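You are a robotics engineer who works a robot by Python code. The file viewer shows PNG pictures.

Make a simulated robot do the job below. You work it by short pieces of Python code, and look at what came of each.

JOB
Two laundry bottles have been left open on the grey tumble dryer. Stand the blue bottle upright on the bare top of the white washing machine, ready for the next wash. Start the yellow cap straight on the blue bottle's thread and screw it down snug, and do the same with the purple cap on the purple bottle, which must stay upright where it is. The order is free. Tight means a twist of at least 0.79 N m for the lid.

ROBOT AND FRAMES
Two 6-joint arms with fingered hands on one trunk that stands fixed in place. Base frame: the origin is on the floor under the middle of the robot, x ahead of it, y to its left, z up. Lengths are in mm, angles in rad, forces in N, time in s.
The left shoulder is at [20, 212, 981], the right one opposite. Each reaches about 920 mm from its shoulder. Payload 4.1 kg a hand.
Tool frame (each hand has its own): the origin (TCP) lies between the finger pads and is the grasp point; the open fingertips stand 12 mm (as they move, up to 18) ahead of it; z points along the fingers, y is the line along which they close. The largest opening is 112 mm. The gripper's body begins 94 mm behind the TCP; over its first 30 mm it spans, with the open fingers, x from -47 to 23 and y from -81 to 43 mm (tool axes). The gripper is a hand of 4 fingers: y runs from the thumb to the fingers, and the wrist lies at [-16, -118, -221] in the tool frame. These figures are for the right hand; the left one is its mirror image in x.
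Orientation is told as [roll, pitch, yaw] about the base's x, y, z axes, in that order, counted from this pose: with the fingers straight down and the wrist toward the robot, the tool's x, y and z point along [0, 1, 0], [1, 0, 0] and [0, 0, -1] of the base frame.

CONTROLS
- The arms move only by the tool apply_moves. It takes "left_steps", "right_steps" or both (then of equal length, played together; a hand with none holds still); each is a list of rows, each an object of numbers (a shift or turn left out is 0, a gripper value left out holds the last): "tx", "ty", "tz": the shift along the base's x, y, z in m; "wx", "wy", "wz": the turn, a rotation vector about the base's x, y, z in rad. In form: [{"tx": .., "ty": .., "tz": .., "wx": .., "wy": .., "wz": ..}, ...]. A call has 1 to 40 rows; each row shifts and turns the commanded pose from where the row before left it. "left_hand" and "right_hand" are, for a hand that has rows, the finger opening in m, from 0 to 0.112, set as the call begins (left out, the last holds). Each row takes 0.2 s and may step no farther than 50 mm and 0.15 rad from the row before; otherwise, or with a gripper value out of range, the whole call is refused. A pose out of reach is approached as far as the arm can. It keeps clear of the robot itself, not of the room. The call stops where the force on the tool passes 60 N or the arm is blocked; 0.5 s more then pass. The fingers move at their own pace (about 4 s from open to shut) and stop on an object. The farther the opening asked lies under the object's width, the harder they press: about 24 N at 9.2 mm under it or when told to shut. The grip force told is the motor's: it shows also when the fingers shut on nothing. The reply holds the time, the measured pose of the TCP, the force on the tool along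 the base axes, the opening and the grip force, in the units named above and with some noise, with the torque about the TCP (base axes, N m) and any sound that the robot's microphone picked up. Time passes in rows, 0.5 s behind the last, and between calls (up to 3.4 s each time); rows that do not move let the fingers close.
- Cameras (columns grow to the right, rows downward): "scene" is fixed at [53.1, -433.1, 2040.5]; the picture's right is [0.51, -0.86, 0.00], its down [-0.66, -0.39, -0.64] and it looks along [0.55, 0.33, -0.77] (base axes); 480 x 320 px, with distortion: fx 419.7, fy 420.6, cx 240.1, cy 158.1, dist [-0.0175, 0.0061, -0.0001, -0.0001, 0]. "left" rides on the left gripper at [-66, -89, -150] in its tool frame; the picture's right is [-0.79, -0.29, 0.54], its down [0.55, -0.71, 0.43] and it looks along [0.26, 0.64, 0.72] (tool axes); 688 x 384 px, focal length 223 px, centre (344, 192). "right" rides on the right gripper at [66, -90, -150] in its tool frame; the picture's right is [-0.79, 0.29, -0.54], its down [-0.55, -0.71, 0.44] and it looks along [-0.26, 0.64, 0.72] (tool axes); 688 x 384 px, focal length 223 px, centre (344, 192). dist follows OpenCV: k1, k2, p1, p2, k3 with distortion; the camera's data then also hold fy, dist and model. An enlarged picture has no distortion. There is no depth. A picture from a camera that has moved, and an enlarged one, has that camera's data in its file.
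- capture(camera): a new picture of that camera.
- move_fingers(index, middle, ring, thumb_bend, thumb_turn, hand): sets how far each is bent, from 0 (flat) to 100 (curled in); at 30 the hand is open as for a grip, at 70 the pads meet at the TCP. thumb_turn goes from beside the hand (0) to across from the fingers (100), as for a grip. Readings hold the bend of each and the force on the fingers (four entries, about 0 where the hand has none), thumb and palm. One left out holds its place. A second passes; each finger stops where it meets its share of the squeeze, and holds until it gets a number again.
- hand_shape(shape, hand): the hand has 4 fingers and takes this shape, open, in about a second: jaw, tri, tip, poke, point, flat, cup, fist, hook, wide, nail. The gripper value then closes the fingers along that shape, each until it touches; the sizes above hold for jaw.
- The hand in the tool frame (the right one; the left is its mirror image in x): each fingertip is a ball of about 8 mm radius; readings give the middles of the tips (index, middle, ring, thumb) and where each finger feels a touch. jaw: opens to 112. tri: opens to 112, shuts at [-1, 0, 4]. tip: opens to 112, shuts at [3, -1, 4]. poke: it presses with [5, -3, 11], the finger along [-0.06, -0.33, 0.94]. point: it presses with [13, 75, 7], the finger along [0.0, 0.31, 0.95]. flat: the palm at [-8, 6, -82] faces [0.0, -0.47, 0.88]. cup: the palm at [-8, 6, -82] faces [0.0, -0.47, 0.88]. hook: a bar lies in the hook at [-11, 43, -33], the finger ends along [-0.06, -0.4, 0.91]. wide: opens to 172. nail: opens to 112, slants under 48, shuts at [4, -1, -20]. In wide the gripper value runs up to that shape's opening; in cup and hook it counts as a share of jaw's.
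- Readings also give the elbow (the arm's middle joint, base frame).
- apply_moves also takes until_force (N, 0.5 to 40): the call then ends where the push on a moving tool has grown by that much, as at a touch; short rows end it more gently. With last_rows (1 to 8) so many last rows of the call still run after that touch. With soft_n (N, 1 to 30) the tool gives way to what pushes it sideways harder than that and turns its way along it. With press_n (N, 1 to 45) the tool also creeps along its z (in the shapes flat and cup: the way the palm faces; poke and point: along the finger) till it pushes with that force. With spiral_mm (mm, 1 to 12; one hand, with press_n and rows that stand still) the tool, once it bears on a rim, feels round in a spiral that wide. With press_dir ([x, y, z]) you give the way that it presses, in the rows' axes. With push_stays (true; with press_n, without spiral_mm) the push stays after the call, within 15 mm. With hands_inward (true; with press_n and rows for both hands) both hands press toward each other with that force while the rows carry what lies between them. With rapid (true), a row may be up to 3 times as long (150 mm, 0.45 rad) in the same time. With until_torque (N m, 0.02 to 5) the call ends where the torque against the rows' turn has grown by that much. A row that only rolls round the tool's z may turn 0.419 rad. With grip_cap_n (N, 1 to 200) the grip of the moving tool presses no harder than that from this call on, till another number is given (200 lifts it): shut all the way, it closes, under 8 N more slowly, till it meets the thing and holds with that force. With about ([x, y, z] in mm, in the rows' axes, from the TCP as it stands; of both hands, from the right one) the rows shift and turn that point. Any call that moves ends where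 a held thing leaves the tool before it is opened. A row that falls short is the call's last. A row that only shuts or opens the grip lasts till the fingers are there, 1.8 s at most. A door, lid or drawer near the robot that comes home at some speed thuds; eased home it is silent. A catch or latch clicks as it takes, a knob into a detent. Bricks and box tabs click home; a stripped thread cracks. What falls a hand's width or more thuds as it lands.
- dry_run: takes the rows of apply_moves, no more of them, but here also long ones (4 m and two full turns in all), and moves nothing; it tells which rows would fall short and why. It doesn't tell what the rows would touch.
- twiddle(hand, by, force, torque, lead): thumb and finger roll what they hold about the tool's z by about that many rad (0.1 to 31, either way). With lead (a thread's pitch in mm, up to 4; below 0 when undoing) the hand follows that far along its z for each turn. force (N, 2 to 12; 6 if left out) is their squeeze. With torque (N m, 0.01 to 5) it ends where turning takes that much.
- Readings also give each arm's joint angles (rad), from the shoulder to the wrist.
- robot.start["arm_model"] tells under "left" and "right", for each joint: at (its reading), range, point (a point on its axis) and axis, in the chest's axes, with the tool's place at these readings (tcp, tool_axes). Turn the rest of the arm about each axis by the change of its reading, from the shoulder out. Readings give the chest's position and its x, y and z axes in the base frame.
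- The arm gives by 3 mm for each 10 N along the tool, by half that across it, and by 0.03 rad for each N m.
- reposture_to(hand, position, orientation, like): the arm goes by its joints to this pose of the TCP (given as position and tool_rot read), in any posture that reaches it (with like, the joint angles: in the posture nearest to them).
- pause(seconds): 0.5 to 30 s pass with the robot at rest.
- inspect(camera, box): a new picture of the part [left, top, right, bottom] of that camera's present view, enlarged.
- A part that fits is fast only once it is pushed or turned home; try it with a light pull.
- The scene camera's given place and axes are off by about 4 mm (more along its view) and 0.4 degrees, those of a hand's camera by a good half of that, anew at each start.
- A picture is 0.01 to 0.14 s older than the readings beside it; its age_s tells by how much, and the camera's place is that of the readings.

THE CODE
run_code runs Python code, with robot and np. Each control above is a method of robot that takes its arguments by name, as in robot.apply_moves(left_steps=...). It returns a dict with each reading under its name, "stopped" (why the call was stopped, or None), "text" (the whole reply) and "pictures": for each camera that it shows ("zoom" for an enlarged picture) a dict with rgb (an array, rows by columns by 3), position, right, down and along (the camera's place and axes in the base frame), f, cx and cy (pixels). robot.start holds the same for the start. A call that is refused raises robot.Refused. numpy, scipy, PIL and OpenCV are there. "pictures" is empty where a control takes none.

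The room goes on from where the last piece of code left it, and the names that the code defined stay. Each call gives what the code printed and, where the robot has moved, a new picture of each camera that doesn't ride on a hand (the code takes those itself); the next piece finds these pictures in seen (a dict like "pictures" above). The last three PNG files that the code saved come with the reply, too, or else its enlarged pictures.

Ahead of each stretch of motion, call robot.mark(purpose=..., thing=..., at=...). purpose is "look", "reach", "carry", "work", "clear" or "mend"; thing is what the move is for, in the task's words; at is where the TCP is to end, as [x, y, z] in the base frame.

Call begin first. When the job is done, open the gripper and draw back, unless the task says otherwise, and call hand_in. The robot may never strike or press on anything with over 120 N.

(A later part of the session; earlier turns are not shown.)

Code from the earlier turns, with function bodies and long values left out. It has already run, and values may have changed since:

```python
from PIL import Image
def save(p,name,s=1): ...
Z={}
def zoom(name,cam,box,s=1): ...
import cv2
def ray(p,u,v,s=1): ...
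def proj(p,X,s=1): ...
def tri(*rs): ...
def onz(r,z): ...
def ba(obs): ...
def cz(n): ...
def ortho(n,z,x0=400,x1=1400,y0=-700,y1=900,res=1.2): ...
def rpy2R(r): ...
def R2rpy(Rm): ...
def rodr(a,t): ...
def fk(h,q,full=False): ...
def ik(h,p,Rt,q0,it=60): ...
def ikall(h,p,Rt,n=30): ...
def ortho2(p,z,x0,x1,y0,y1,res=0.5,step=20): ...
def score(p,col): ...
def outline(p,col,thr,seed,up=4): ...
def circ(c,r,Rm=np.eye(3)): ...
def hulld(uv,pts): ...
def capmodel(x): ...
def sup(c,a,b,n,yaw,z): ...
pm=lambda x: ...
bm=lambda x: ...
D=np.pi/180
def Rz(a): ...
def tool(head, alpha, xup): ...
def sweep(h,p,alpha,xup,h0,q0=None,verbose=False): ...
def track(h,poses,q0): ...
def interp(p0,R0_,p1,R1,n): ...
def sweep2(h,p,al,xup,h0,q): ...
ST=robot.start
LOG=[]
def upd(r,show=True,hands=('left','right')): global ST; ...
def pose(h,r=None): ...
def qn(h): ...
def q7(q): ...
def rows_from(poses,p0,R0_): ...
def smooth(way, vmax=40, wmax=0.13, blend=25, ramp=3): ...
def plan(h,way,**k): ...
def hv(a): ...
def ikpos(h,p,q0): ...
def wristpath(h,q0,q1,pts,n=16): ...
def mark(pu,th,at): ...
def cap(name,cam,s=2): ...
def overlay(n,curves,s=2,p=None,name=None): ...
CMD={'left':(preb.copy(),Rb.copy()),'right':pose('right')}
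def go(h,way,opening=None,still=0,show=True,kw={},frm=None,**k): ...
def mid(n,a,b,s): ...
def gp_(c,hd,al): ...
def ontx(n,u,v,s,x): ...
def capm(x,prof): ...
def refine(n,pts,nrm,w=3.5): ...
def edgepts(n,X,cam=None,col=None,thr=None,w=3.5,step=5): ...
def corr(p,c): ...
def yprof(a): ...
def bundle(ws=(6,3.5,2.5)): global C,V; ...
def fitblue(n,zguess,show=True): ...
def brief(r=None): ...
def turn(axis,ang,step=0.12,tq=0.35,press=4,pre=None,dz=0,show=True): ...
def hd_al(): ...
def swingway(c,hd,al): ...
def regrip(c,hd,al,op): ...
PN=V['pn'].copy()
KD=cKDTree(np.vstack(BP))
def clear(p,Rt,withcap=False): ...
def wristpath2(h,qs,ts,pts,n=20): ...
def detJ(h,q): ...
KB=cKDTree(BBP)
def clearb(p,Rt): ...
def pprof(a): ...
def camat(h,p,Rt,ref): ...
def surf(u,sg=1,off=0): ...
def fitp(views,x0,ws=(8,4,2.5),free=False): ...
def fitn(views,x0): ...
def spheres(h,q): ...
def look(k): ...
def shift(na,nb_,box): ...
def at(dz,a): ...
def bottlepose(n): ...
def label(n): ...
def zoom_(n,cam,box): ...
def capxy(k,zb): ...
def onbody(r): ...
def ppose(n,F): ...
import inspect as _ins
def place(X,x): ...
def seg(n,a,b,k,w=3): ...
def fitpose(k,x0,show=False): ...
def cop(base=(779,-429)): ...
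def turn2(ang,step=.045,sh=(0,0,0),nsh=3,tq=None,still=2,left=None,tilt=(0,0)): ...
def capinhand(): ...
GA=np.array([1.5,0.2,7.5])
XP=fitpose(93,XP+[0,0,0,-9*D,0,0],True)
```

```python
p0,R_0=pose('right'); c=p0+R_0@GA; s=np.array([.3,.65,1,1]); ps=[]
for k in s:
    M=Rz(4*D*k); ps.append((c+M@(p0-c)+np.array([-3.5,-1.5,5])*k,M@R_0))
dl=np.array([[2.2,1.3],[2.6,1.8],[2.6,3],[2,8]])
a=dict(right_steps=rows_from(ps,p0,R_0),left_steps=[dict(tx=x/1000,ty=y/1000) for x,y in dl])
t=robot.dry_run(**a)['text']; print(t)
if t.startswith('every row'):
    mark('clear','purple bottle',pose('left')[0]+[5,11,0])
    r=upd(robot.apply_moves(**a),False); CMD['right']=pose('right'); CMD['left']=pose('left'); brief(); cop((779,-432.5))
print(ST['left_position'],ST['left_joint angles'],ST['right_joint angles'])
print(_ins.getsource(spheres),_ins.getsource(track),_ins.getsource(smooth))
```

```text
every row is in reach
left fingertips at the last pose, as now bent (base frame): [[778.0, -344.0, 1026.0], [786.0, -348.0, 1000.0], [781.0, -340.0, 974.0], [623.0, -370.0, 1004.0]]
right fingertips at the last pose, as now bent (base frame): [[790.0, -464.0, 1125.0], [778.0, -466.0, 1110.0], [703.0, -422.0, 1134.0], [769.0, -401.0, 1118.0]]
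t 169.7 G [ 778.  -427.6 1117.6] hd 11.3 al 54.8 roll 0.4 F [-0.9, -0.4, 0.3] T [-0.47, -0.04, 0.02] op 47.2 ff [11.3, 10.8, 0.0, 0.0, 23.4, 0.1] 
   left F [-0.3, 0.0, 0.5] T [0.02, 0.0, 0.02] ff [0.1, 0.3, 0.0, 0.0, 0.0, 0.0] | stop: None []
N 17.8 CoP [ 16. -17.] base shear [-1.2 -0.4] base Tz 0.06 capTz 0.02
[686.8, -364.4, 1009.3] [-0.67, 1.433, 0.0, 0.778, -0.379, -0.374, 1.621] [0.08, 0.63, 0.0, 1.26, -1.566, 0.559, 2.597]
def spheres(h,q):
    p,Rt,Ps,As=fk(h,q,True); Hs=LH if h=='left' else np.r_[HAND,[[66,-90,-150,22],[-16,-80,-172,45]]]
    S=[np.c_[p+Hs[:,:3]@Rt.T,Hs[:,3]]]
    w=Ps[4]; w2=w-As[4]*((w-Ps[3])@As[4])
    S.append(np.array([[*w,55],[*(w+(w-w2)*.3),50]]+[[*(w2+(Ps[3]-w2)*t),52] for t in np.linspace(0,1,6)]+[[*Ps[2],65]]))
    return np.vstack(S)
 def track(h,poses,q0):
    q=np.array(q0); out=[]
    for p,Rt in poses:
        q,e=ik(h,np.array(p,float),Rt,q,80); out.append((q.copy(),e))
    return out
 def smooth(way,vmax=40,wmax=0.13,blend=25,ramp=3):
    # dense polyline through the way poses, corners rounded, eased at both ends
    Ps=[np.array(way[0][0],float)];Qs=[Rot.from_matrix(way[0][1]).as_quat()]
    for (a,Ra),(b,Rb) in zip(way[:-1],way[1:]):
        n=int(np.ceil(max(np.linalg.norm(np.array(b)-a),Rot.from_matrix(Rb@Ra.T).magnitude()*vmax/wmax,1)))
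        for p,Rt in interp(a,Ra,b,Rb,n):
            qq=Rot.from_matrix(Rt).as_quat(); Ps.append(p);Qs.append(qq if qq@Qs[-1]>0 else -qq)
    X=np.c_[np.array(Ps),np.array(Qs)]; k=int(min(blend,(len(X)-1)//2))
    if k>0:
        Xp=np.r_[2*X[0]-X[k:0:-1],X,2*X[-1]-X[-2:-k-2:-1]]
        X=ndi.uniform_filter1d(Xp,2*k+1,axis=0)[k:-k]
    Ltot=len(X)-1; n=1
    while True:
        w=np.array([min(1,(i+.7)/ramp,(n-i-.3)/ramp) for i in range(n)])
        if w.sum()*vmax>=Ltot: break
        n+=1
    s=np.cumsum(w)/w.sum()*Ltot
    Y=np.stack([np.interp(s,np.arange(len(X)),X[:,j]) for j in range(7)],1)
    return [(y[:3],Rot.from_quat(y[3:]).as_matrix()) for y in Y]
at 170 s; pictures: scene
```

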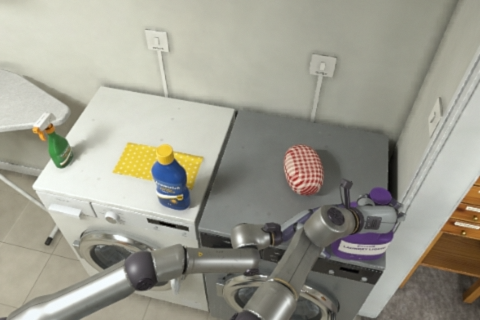

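```python
pr,Rr=pose('right'); pl,Rl=pose('left')
for dR,dL in (([-100,-20,60],[-110,80,15]),([-110,-20,50],[-120,100,20]),([-100,-20,60],[-90,110,20])):
    PR=[(pr,Rr)]*4+smooth([(pr,Rr),(pr+dR,Rr)],vmax=30,ramp=3)
    n=len(PR); w=np.minimum(1,np.minimum((np.arange(n)+.7)/3,(n-np.arange(n)-.3)/3)); s=np.cumsum(w)/w.sum()
    PL=[(pl+np.array([dL[0]*k**1.5,dL[1]*k,dL[2]*k]),Rl) for k in s]
    qr=track('right',PR,qn('right')); ql=track('left',PL,qn('left'))
    print(dR,dL,n)
    for (a_,ea),(b_,eb) in zip(qr,ql):
        A=spheres('right',a_); B=spheres('left',b_)
        dAB=(np.linalg.norm(A[:,None,:3]-B[None,:,:3],axis=2)-A[:,None,3]-B[None,:,3]).min()
        print(a_.round(2),b_.round(2),'arms',round(dAB),'L-blue',round((KB.query(B[:,:3])[0]-B[:,3]).min()),'L-purple',round((KD.query(B[:,:3])[0]-B[:,3]).min()),'R-purple',round((KD.query(A[:,:3])[0]-A[:,3]).min()),'Lzmin',round((B[:,2]-B[:,3]).min()))
    print(robot.dry_run(right_steps=rows_from(PR,pr,Rr),left_steps=rows_from(PL,pl,Rl))['text'])
```

```text
[-100, -20, 60] [-110, 80, 15] 11
[ 0.08  0.63  1.26 -1.57  0.56  2.6 ] [-0.67  1.42  0.8  -0.37 -0.39  1.61] arms 76 L-blue 207 L-purple 6 R-purple 6 Lzmin 945
[ 0.08  0.63  1.26 -1.57  0.56  2.6 ] [-0.67  1.39  0.86 -0.35 -0.42  1.59] arms 79 L-blue 202 L-purple 9 R-purple 6 Lzmin 947
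[ 0.08  0.63  1.26 -1.57  0.56  2.6 ] [-0.66  1.35  0.96 -0.32 -0.46  1.56] arms 82 L-blue 195 L-purple 15 R-purple 6 Lzmin 949
[ 0.08  0.63  1.26 -1.57  0.56  2.6 ] [-0.67  1.29  1.07 -0.29 -0.52  1.52] arms 87 L-blue 189 L-purple 23 R-purple 6 Lzmin 950
[ 0.08  0.61  1.28 -1.57  0.56  2.6 ] [-0.67  1.24  1.18 -0.26 -0.57  1.49] arms 96 L-blue 184 L-purple 32 R-purple 7 Lzmin 952
[ 0.08  0.57  1.33 -1.59  0.56  2.62] [-0.67  1.19  1.28 -0.23 -0.62  1.46] arms 110 L-blue 181 L-purple 45 R-purple 10 Lzmin 954
[ 0.09  0.5   1.41 -1.6   0.55  2.63] [-0.68  1.14  1.39 -0.21 -0.68  1.43] arms 128 L-blue 180 L-purple 59 R-purple 25 Lzmin 956
[ 0.09  0.43  1.48 -1.6   0.55  2.63] [-0.69  1.09  1.49 -0.18 -0.73  1.41] arms 147 L-blue 181 L-purple 74 R-purple 47 Lzmin 957
[ 0.09  0.37  1.54 -1.59  0.55  2.62] [-0.7   1.05  1.58 -0.16 -0.78  1.39] arms 161 L-blue 183 L-purple 90 R-purple 68 Lzmin 959
[ 0.09  0.33  1.57 -1.58  0.55  2.61] [-0.7   1.03  1.64 -0.15 -0.81  1.38] arms 169 L-blue 186 L-purple 100 R-purple 82 Lzmin 960
[ 0.09  0.31  1.58 -1.57  0.55  2.6 ] [-0.71  1.01  1.66 -0.14 -0.82  1.37] arms 173 L-blue 187 L-purple 104 R-purple 88 Lzmin 961
every row is in reach
left fingertips at the last pose, as now bent (base frame): [[667.0, -265.0, 1041.0], [677.0, -268.0, 1015.0], [669.0, -262.0, 989.0], [513.0, -290.0, 1019.0]]
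right fingertips at the last pose, as now bent (base frame): [[689.0, -483.0, 1186.0], [677.0, -483.0, 1170.0], [603.0, -442.0, 1194.0], [671.0, -418.0, 1181.0]]
[-110, -20, 50] [-120, 100, 20] 11
[ 0.08  0.63  1.26 -1.57  0.56  2.6 ] [-0.67  1.42  0.81 -0.37 -0.39  1.61] arms 76 L-blue 206 L-purple 6 R-purple 6 Lzmin 945
[ 0.08  0.63  1.26 -1.57  0.56  2.6 ] [-0.66  1.39  0.87 -0.35 -0.42  1.59] arms 80 L-blue 200 L-purple 11 R-purple 6 Lzmin 947
[ 0.08  0.63  1.26 -1.57  0.56  2.6 ] [-0.66  1.33  0.98 -0.32 -0.48  1.55] arms 85 L-blue 192 L-purple 19 R-purple 6 Lzmin 950
[ 0.08  0.63  1.26 -1.57  0.56  2.6 ] [-0.66  1.27  1.11 -0.29 -0.53  1.52] arms 91 L-blue 184 L-purple 29 R-purple 6 Lzmin 952
[ 0.08  0.61  1.29 -1.58  0.56  2.61] [-0.66  1.21  1.23 -0.26 -0.59  1.48] arms 102 L-blue 177 L-purple 42 R-purple 7 Lzmin 954
[ 0.09  0.56  1.35 -1.61  0.55  2.64] [-0.66  1.15  1.34 -0.24 -0.65  1.46] arms 116 L-blue 173 L-purple 56 R-purple 10 Lzmin 957
[ 0.1   0.49  1.44 -1.64  0.55  2.67] [-0.67  1.1   1.46 -0.21 -0.71  1.43] arms 128 L-blue 171 L-purple 73 R-purple 25 Lzmin 959
[ 0.1   0.41  1.53 -1.66  0.54  2.69] [-0.67  1.05  1.57 -0.19 -0.76  1.41] arms 142 L-blue 172 L-purple 92 R-purple 47 Lzmin 961
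[ 0.11  0.34  1.6  -1.66  0.53  2.7 ] [-0.68  1.    1.67 -0.17 -0.82  1.39] arms 155 L-blue 175 L-purple 110 R-purple 69 Lzmin 964
[ 0.11  0.3   1.64 -1.66  0.53  2.69] [-0.69  0.97  1.73 -0.16 -0.85  1.38] arms 164 L-blue 178 L-purple 121 R-purple 84 Lzmin 965
[ 0.12  0.29  1.65 -1.66  0.53  2.69] [-0.69  0.96  1.75 -0.15 -0.86  1.37] arms 167 L-blue 180 L-purple 126 R-purple 90 Lzmin 966
every row is in reach
left fingertips at the last pose, as now bent (base frame): [[657.0, -245.0, 1046.0], [667.0, -248.0, 1020.0], [658.0, -242.0, 994.0], [503.0, -270.0, 1024.0]]
right fingertips at the last pose, as now bent (base frame): [[679.0, -483.0, 1176.0], [667.0, -483.0, 1160.0], [593.0, -442.0, 1184.0], [662.0, -418.0, 1171.0]]
[-100, -20, 60] [-90, 110, 20] 11
[ 0.08  0.63  1.26 -1.57  0.56  2.6 ] [-0.67  1.42  0.81 -0.37 -0.39  1.61] arms 76 L-blue 206 L-purple 6 R-purple 6 Lzmin 945
[ 0.08  0.63  1.26 -1.57  0.56  2.6 ] [-0.66  1.39  0.87 -0.36 -0.42  1.59] arms 80 L-blue 199 L-purple 12 R-purple 6 Lzmin 947
[ 0.08  0.63  1.26 -1.57  0.56  2.6 ] [-0.66  1.33  0.98 -0.34 -0.47  1.56] arms 87 L-blue 189 L-purple 21 R-purple 6 Lzmin 950
[ 0.08  0.63  1.26 -1.57  0.56  2.6 ] [-0.65  1.28  1.09 -0.32 -0.53  1.54] arms 95 L-blue 179 L-purple 32 R-purple 6 Lzmin 952
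[ 0.08  0.61  1.28 -1.57  0.56  2.6 ] [-0.64  1.22  1.2  -0.3  -0.58  1.51] arms 107 L-blue 170 L-purple 45 R-purple 7 Lzmin 954
[ 0.08  0.57  1.33 -1.59  0.56  2.62] [-0.64  1.17  1.31 -0.28 -0.63  1.49] arms 121 L-blue 162 L-purple 59 R-purple 10 Lzmin 957
[ 0.09  0.5   1.41 -1.6   0.55  2.63] [-0.64  1.12  1.41 -0.27 -0.68  1.47] arms 136 L-blue 157 L-purple 75 R-purple 25 Lzmin 959
[ 0.09  0.43  1.48 -1.6   0.55  2.63] [-0.64  1.07  1.51 -0.25 -0.73  1.45] arms 154 L-blue 153 L-purple 91 R-purple 47 Lzmin 961
[ 0.09  0.37  1.54 -1.59  0.55  2.62] [-0.64  1.02  1.6  -0.24 -0.77  1.43] arms 170 L-blue 151 L-purple 107 R-purple 68 Lzmin 964
[ 0.09  0.33  1.57 -1.58  0.55  2.61] [-0.64  1.    1.65 -0.24 -0.8   1.42] arms 180 L-blue 151 L-purple 117 R-purple 82 Lzmin 965
[ 0.09  0.31  1.58 -1.57  0.55  2.6 ] [-0.64  0.99  1.67 -0.23 -0.81  1.42] arms 184 L-blue 151 L-purple 121 R-purple 88 Lzmin 966
every row is in reach
left fingertips at the last pose, as now bent (base frame): [[687.0, -235.0, 1046.0], [697.0, -238.0, 1020.0], [689.0, -232.0, 994.0], [533.0, -259.0, 1024.0]]
right fingertips at the last pose, as now bent (base frame): [[689.0, -483.0, 1186.0], [677.0, -483.0, 1170.0], [603.0, -442.0, 1194.0], [671.0, -418.0, 1181.0]]
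at 170 s; pictures: scene
```

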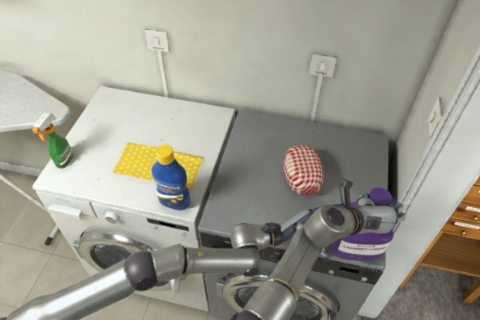

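```python
dR,dL=np.array([-120,-20,70]),[-110,80,15]
PR=[(pr,Rr)]*4+smooth([(pr,Rr),(pr+dR,Rr)],vmax=32,ramp=3)
n=len(PR); w=np.minimum(1,np.minimum((np.arange(n)+.7)/3,(n-np.arange(n)-.3)/3)); s=np.cumsum(w)/w.sum()
PL=[(pl+np.array([dL[0]*k**1.5,dL[1]*k,dL[2]*k]),Rl) for k in s]
a=dict(right_steps=rows_from(PR,pr,Rr),left_steps=rows_from(PL,pl,Rl))
t=robot.dry_run(**a)['text']; print(t)
if t.startswith('every row'):
    mark('clear','purple cap',pr+dR)
    r=upd(robot.apply_moves(**a,right_hand=.08),False); CMD['right']=pose('right'); CMD['left']=pose('left'); brief()
    _=zoom('s96','scene',[320,175,420,275],2); _=zoom('s96b','scene',[120,120,260,230],2); _=cap('l96','left',2)
```

```text
every row is in reach
left fingertips at the last pose, as now bent (base frame): [[667.0, -265.0, 1041.0], [677.0, -268.0, 1015.0], [668.0, -262.0, 989.0], [513.0, -290.0, 1019.0]]
right fingertips at the last pose, as now bent (base frame): [[669.0, -483.0, 1196.0], [657.0, -483.0, 1180.0], [583.0, -442.0, 1204.0], [652.0, -418.0, 1191.0]]
t 172.6 G [ 656.1 -449.5 1186.9] hd 10.8 al 55.0 roll -0.3 F [0.7, 0.3, 0.7] T [0.02, 0.04, 0.03] op 78.4 ff [0.0, 0.0, 0.0, 0.1, 0.0, 0.0] 
   left F [0.3, -0.1, -0.5] T [-0.04, -0.02, -0.02] ff [0.1, 0.0, 0.1, 0.1, 0.1, 0.1] | stop: None []
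s96 (320, 480, 3) {'position': array([  53.1, -433.1, 2040.5]), 'right': array([ 0.514, -0.858,  0.   ]), 'down': array([-0.658, -0.394, -0.642]), 'along': array([ 0.55 ,  0.33 , -0.767]), 'f': 1338.2, 'cx': -175.6, 'cy': -53.8, 'age_s': 0.046}
s96b (320, 480, 3) {'position': array([  53.1, -433.1, 2040.5]), 'right': array([ 0.514, -0.858,  0.   ]), 'down': array([-0.658, -0.394, -0.642]), 'along': array([ 0.55 ,  0.33 , -0.767]), 'f': 1221.8, 'cx': 386.0, 'cy': 110.8, 'age_s': 0.046}
at 173 s; pictures: scene, s96.png, s96b.png, l96.png
```

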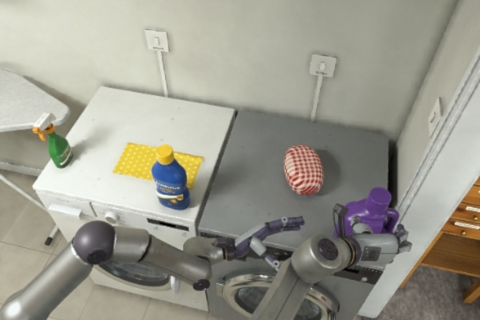

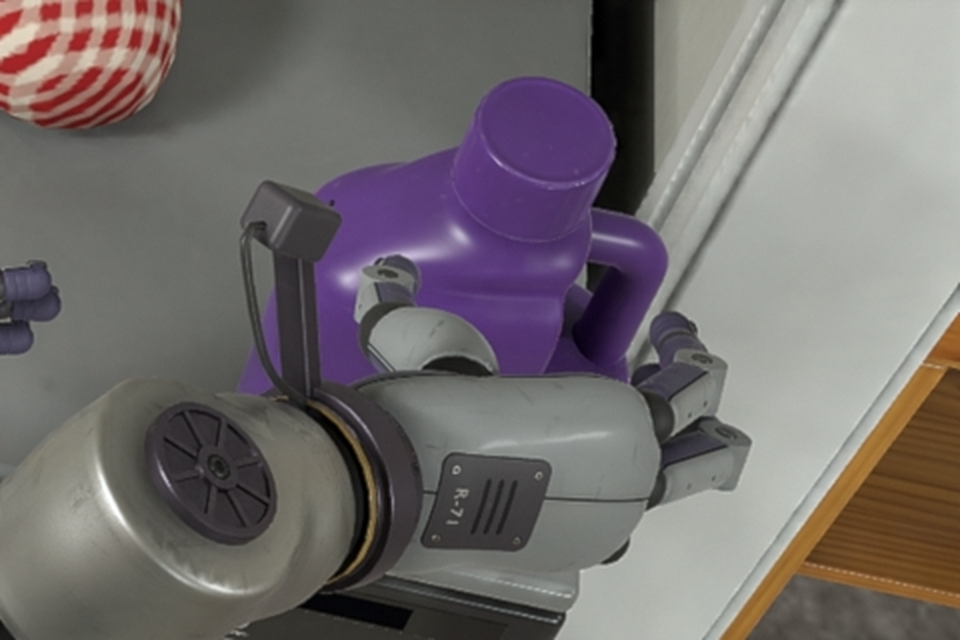

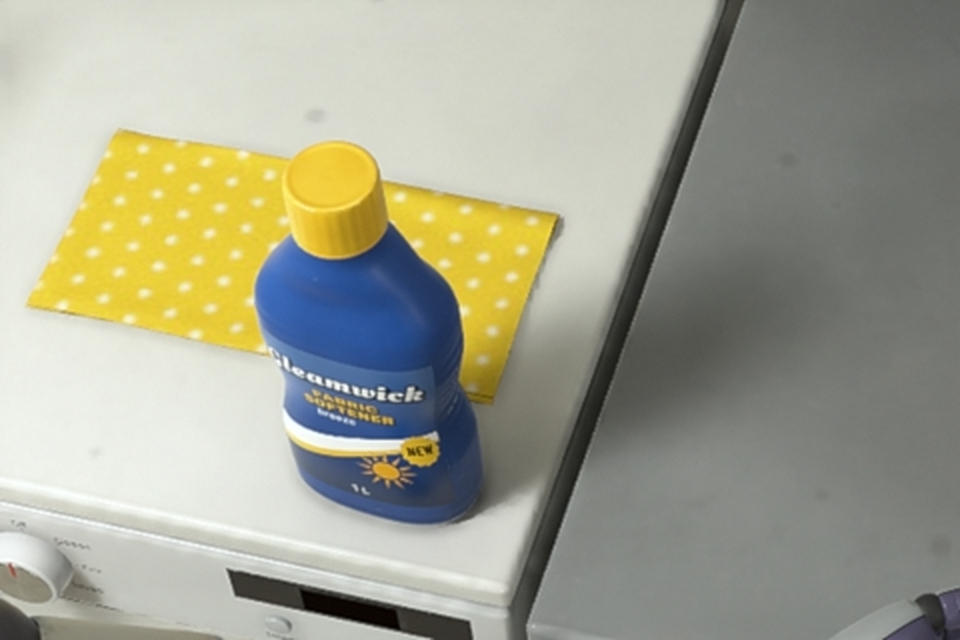

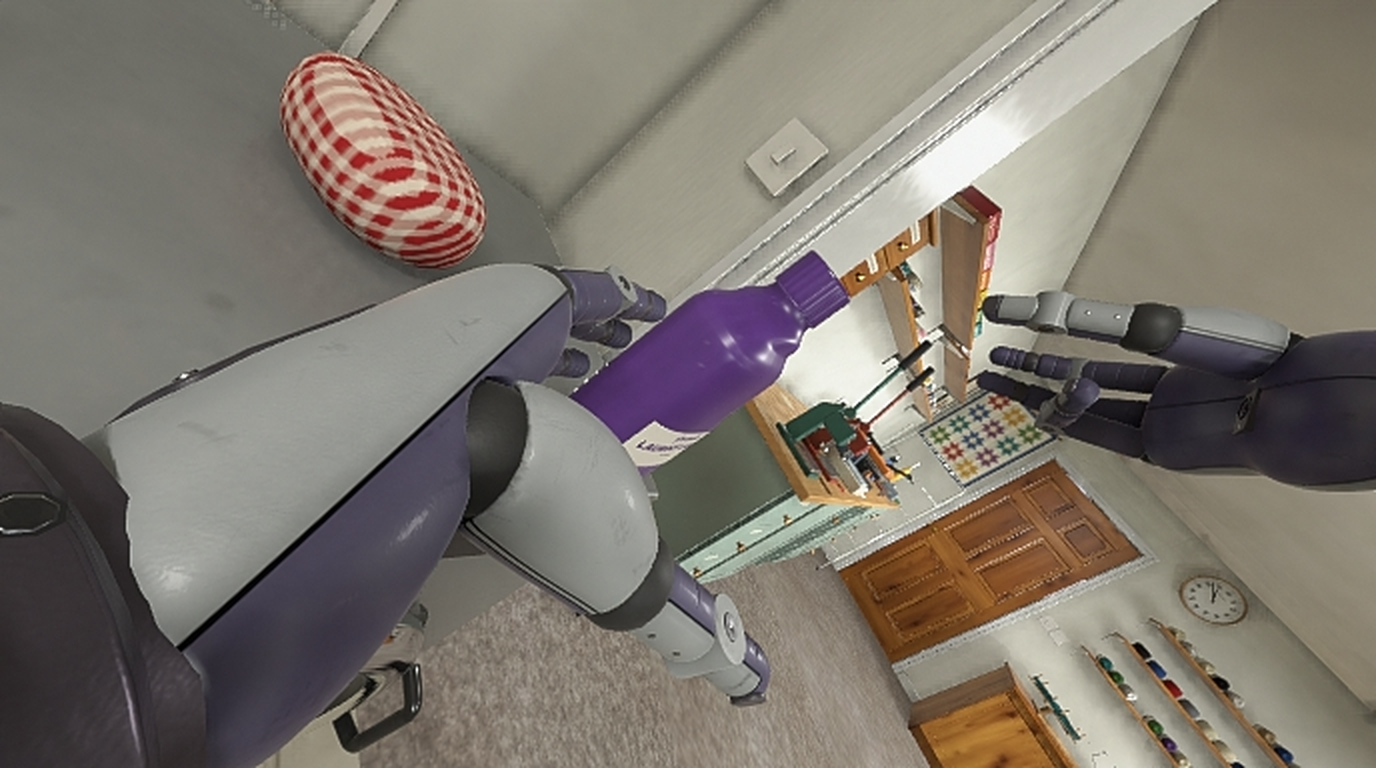

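```python
zoom_('s97','scene',[355,175,410,215]); zoom_('l97','left',[365,115,455,180]); rr=cap('r97f','right',1)
uv=proj(cz('r97f'),np.array([[779,-432,1115.]]))[0]; zoom_('r97','right',[int(uv[0]-60),int(uv[1]-45),int(uv[0]+60),int(uv[1]+45)])
x=fitp(['s97','l97','r97'],[779.5,-432,1094.5,0,0]); print('tilt deg',(x[3:5]/D).round(2),'shift',(x[:2]-PN[:2]).round(1))
a0=np.asarray(robot.start['pictures']['scene']['rgb']).astype('uint8'); a1=np.asarray(robot.capture(camera='scene')['pictures']['scene']['rgb']).astype('uint8')
Image.fromarray(cv2.resize(np.hstack([a0,a1]),None,fx=1.6,fy=1.6,interpolation=cv2.INTER_CUBIC)).save('cmp.png'); save(Z['l97'],'l97.png',1)
print([ (q['time'],[l for l in q['text'].split('\n') if 'sound' in l.lower() or 'heard' in l.lower()]) for q in LOG if 'sound' in q['text'].lower() or 'heard' in q['text'].lower()])
```

```text
cap ['s97', 'l97', 'r97'] [ 781.504 -429.574 1095.053   -0.003   -0.003   29.291   28.426   40.002] 0.39 [115, 116, 55]
tilt deg [-0.15 -0.16] shift [2.3 2.9]
[]
at 173 s; pictures: r97f.png, cmp.png, l97.png
```

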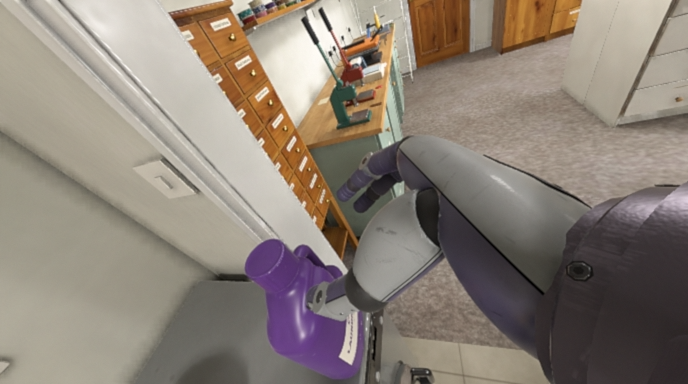

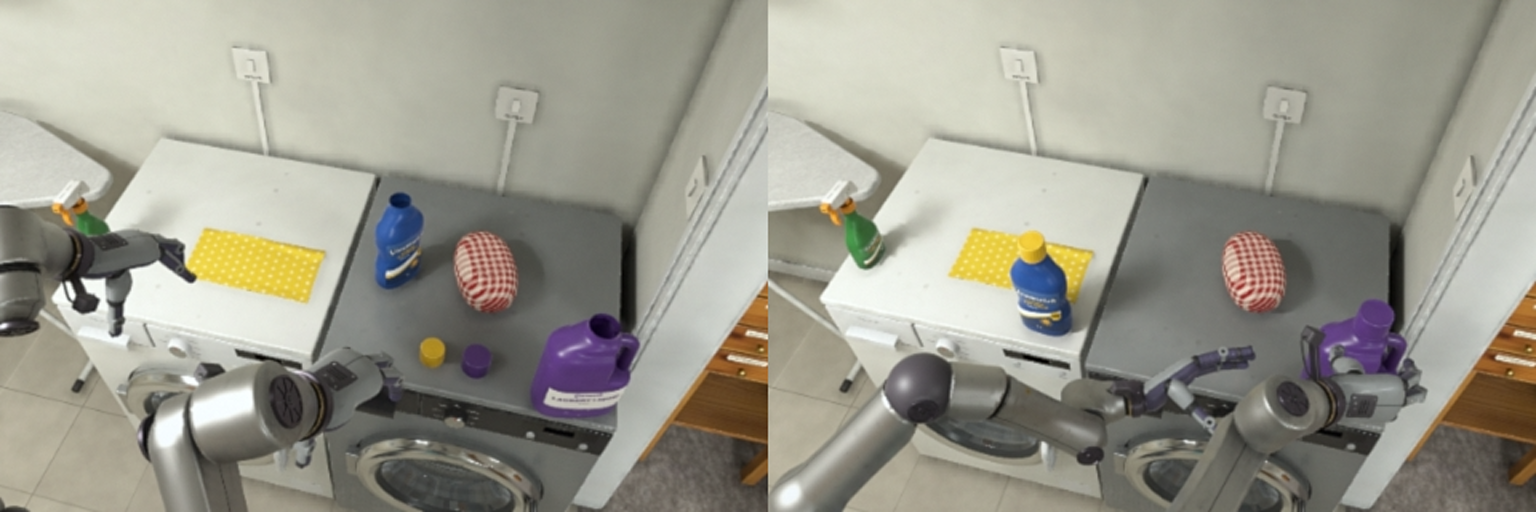

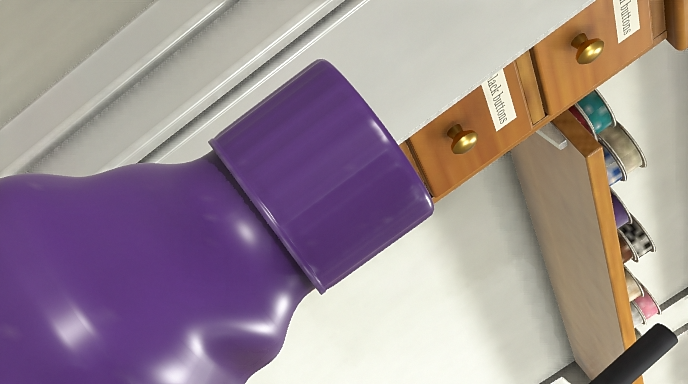

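```python
cam=cz('s96b')
def gz(u,v,z):
    d=cam['along']+cam['right']*(u/2-cam['cx'])/cam['f']+cam['down']*(v/2-cam['cy'])/cam['f']; return cam['position']+d*(z-cam['position'][2])/d[2]
zt=KB.data[:,2].min(); A=gz(27,306,zt); B=gz(494,404,zt); t=(B-A)/np.linalg.norm(B-A); nrm=np.array([t[1],-t[0],0])
low=KB.data[KB.data[:,2]<zt+30]; print(zt,'gap to cloth',((low-A)@nrm).min().round(1),'cap top xy',gz(331,174,1116).round(1),'model centre',low.mean(0).round(1))
```

```text
850.0 gap to cloth 28.8 cap top xy [ 626.   164.1 1116. ] model centre [625. 167. 862.]
at 173 s; pictures: none, as the robot has not moved
```

Request:
hand_in()

```text
Handed in.
```

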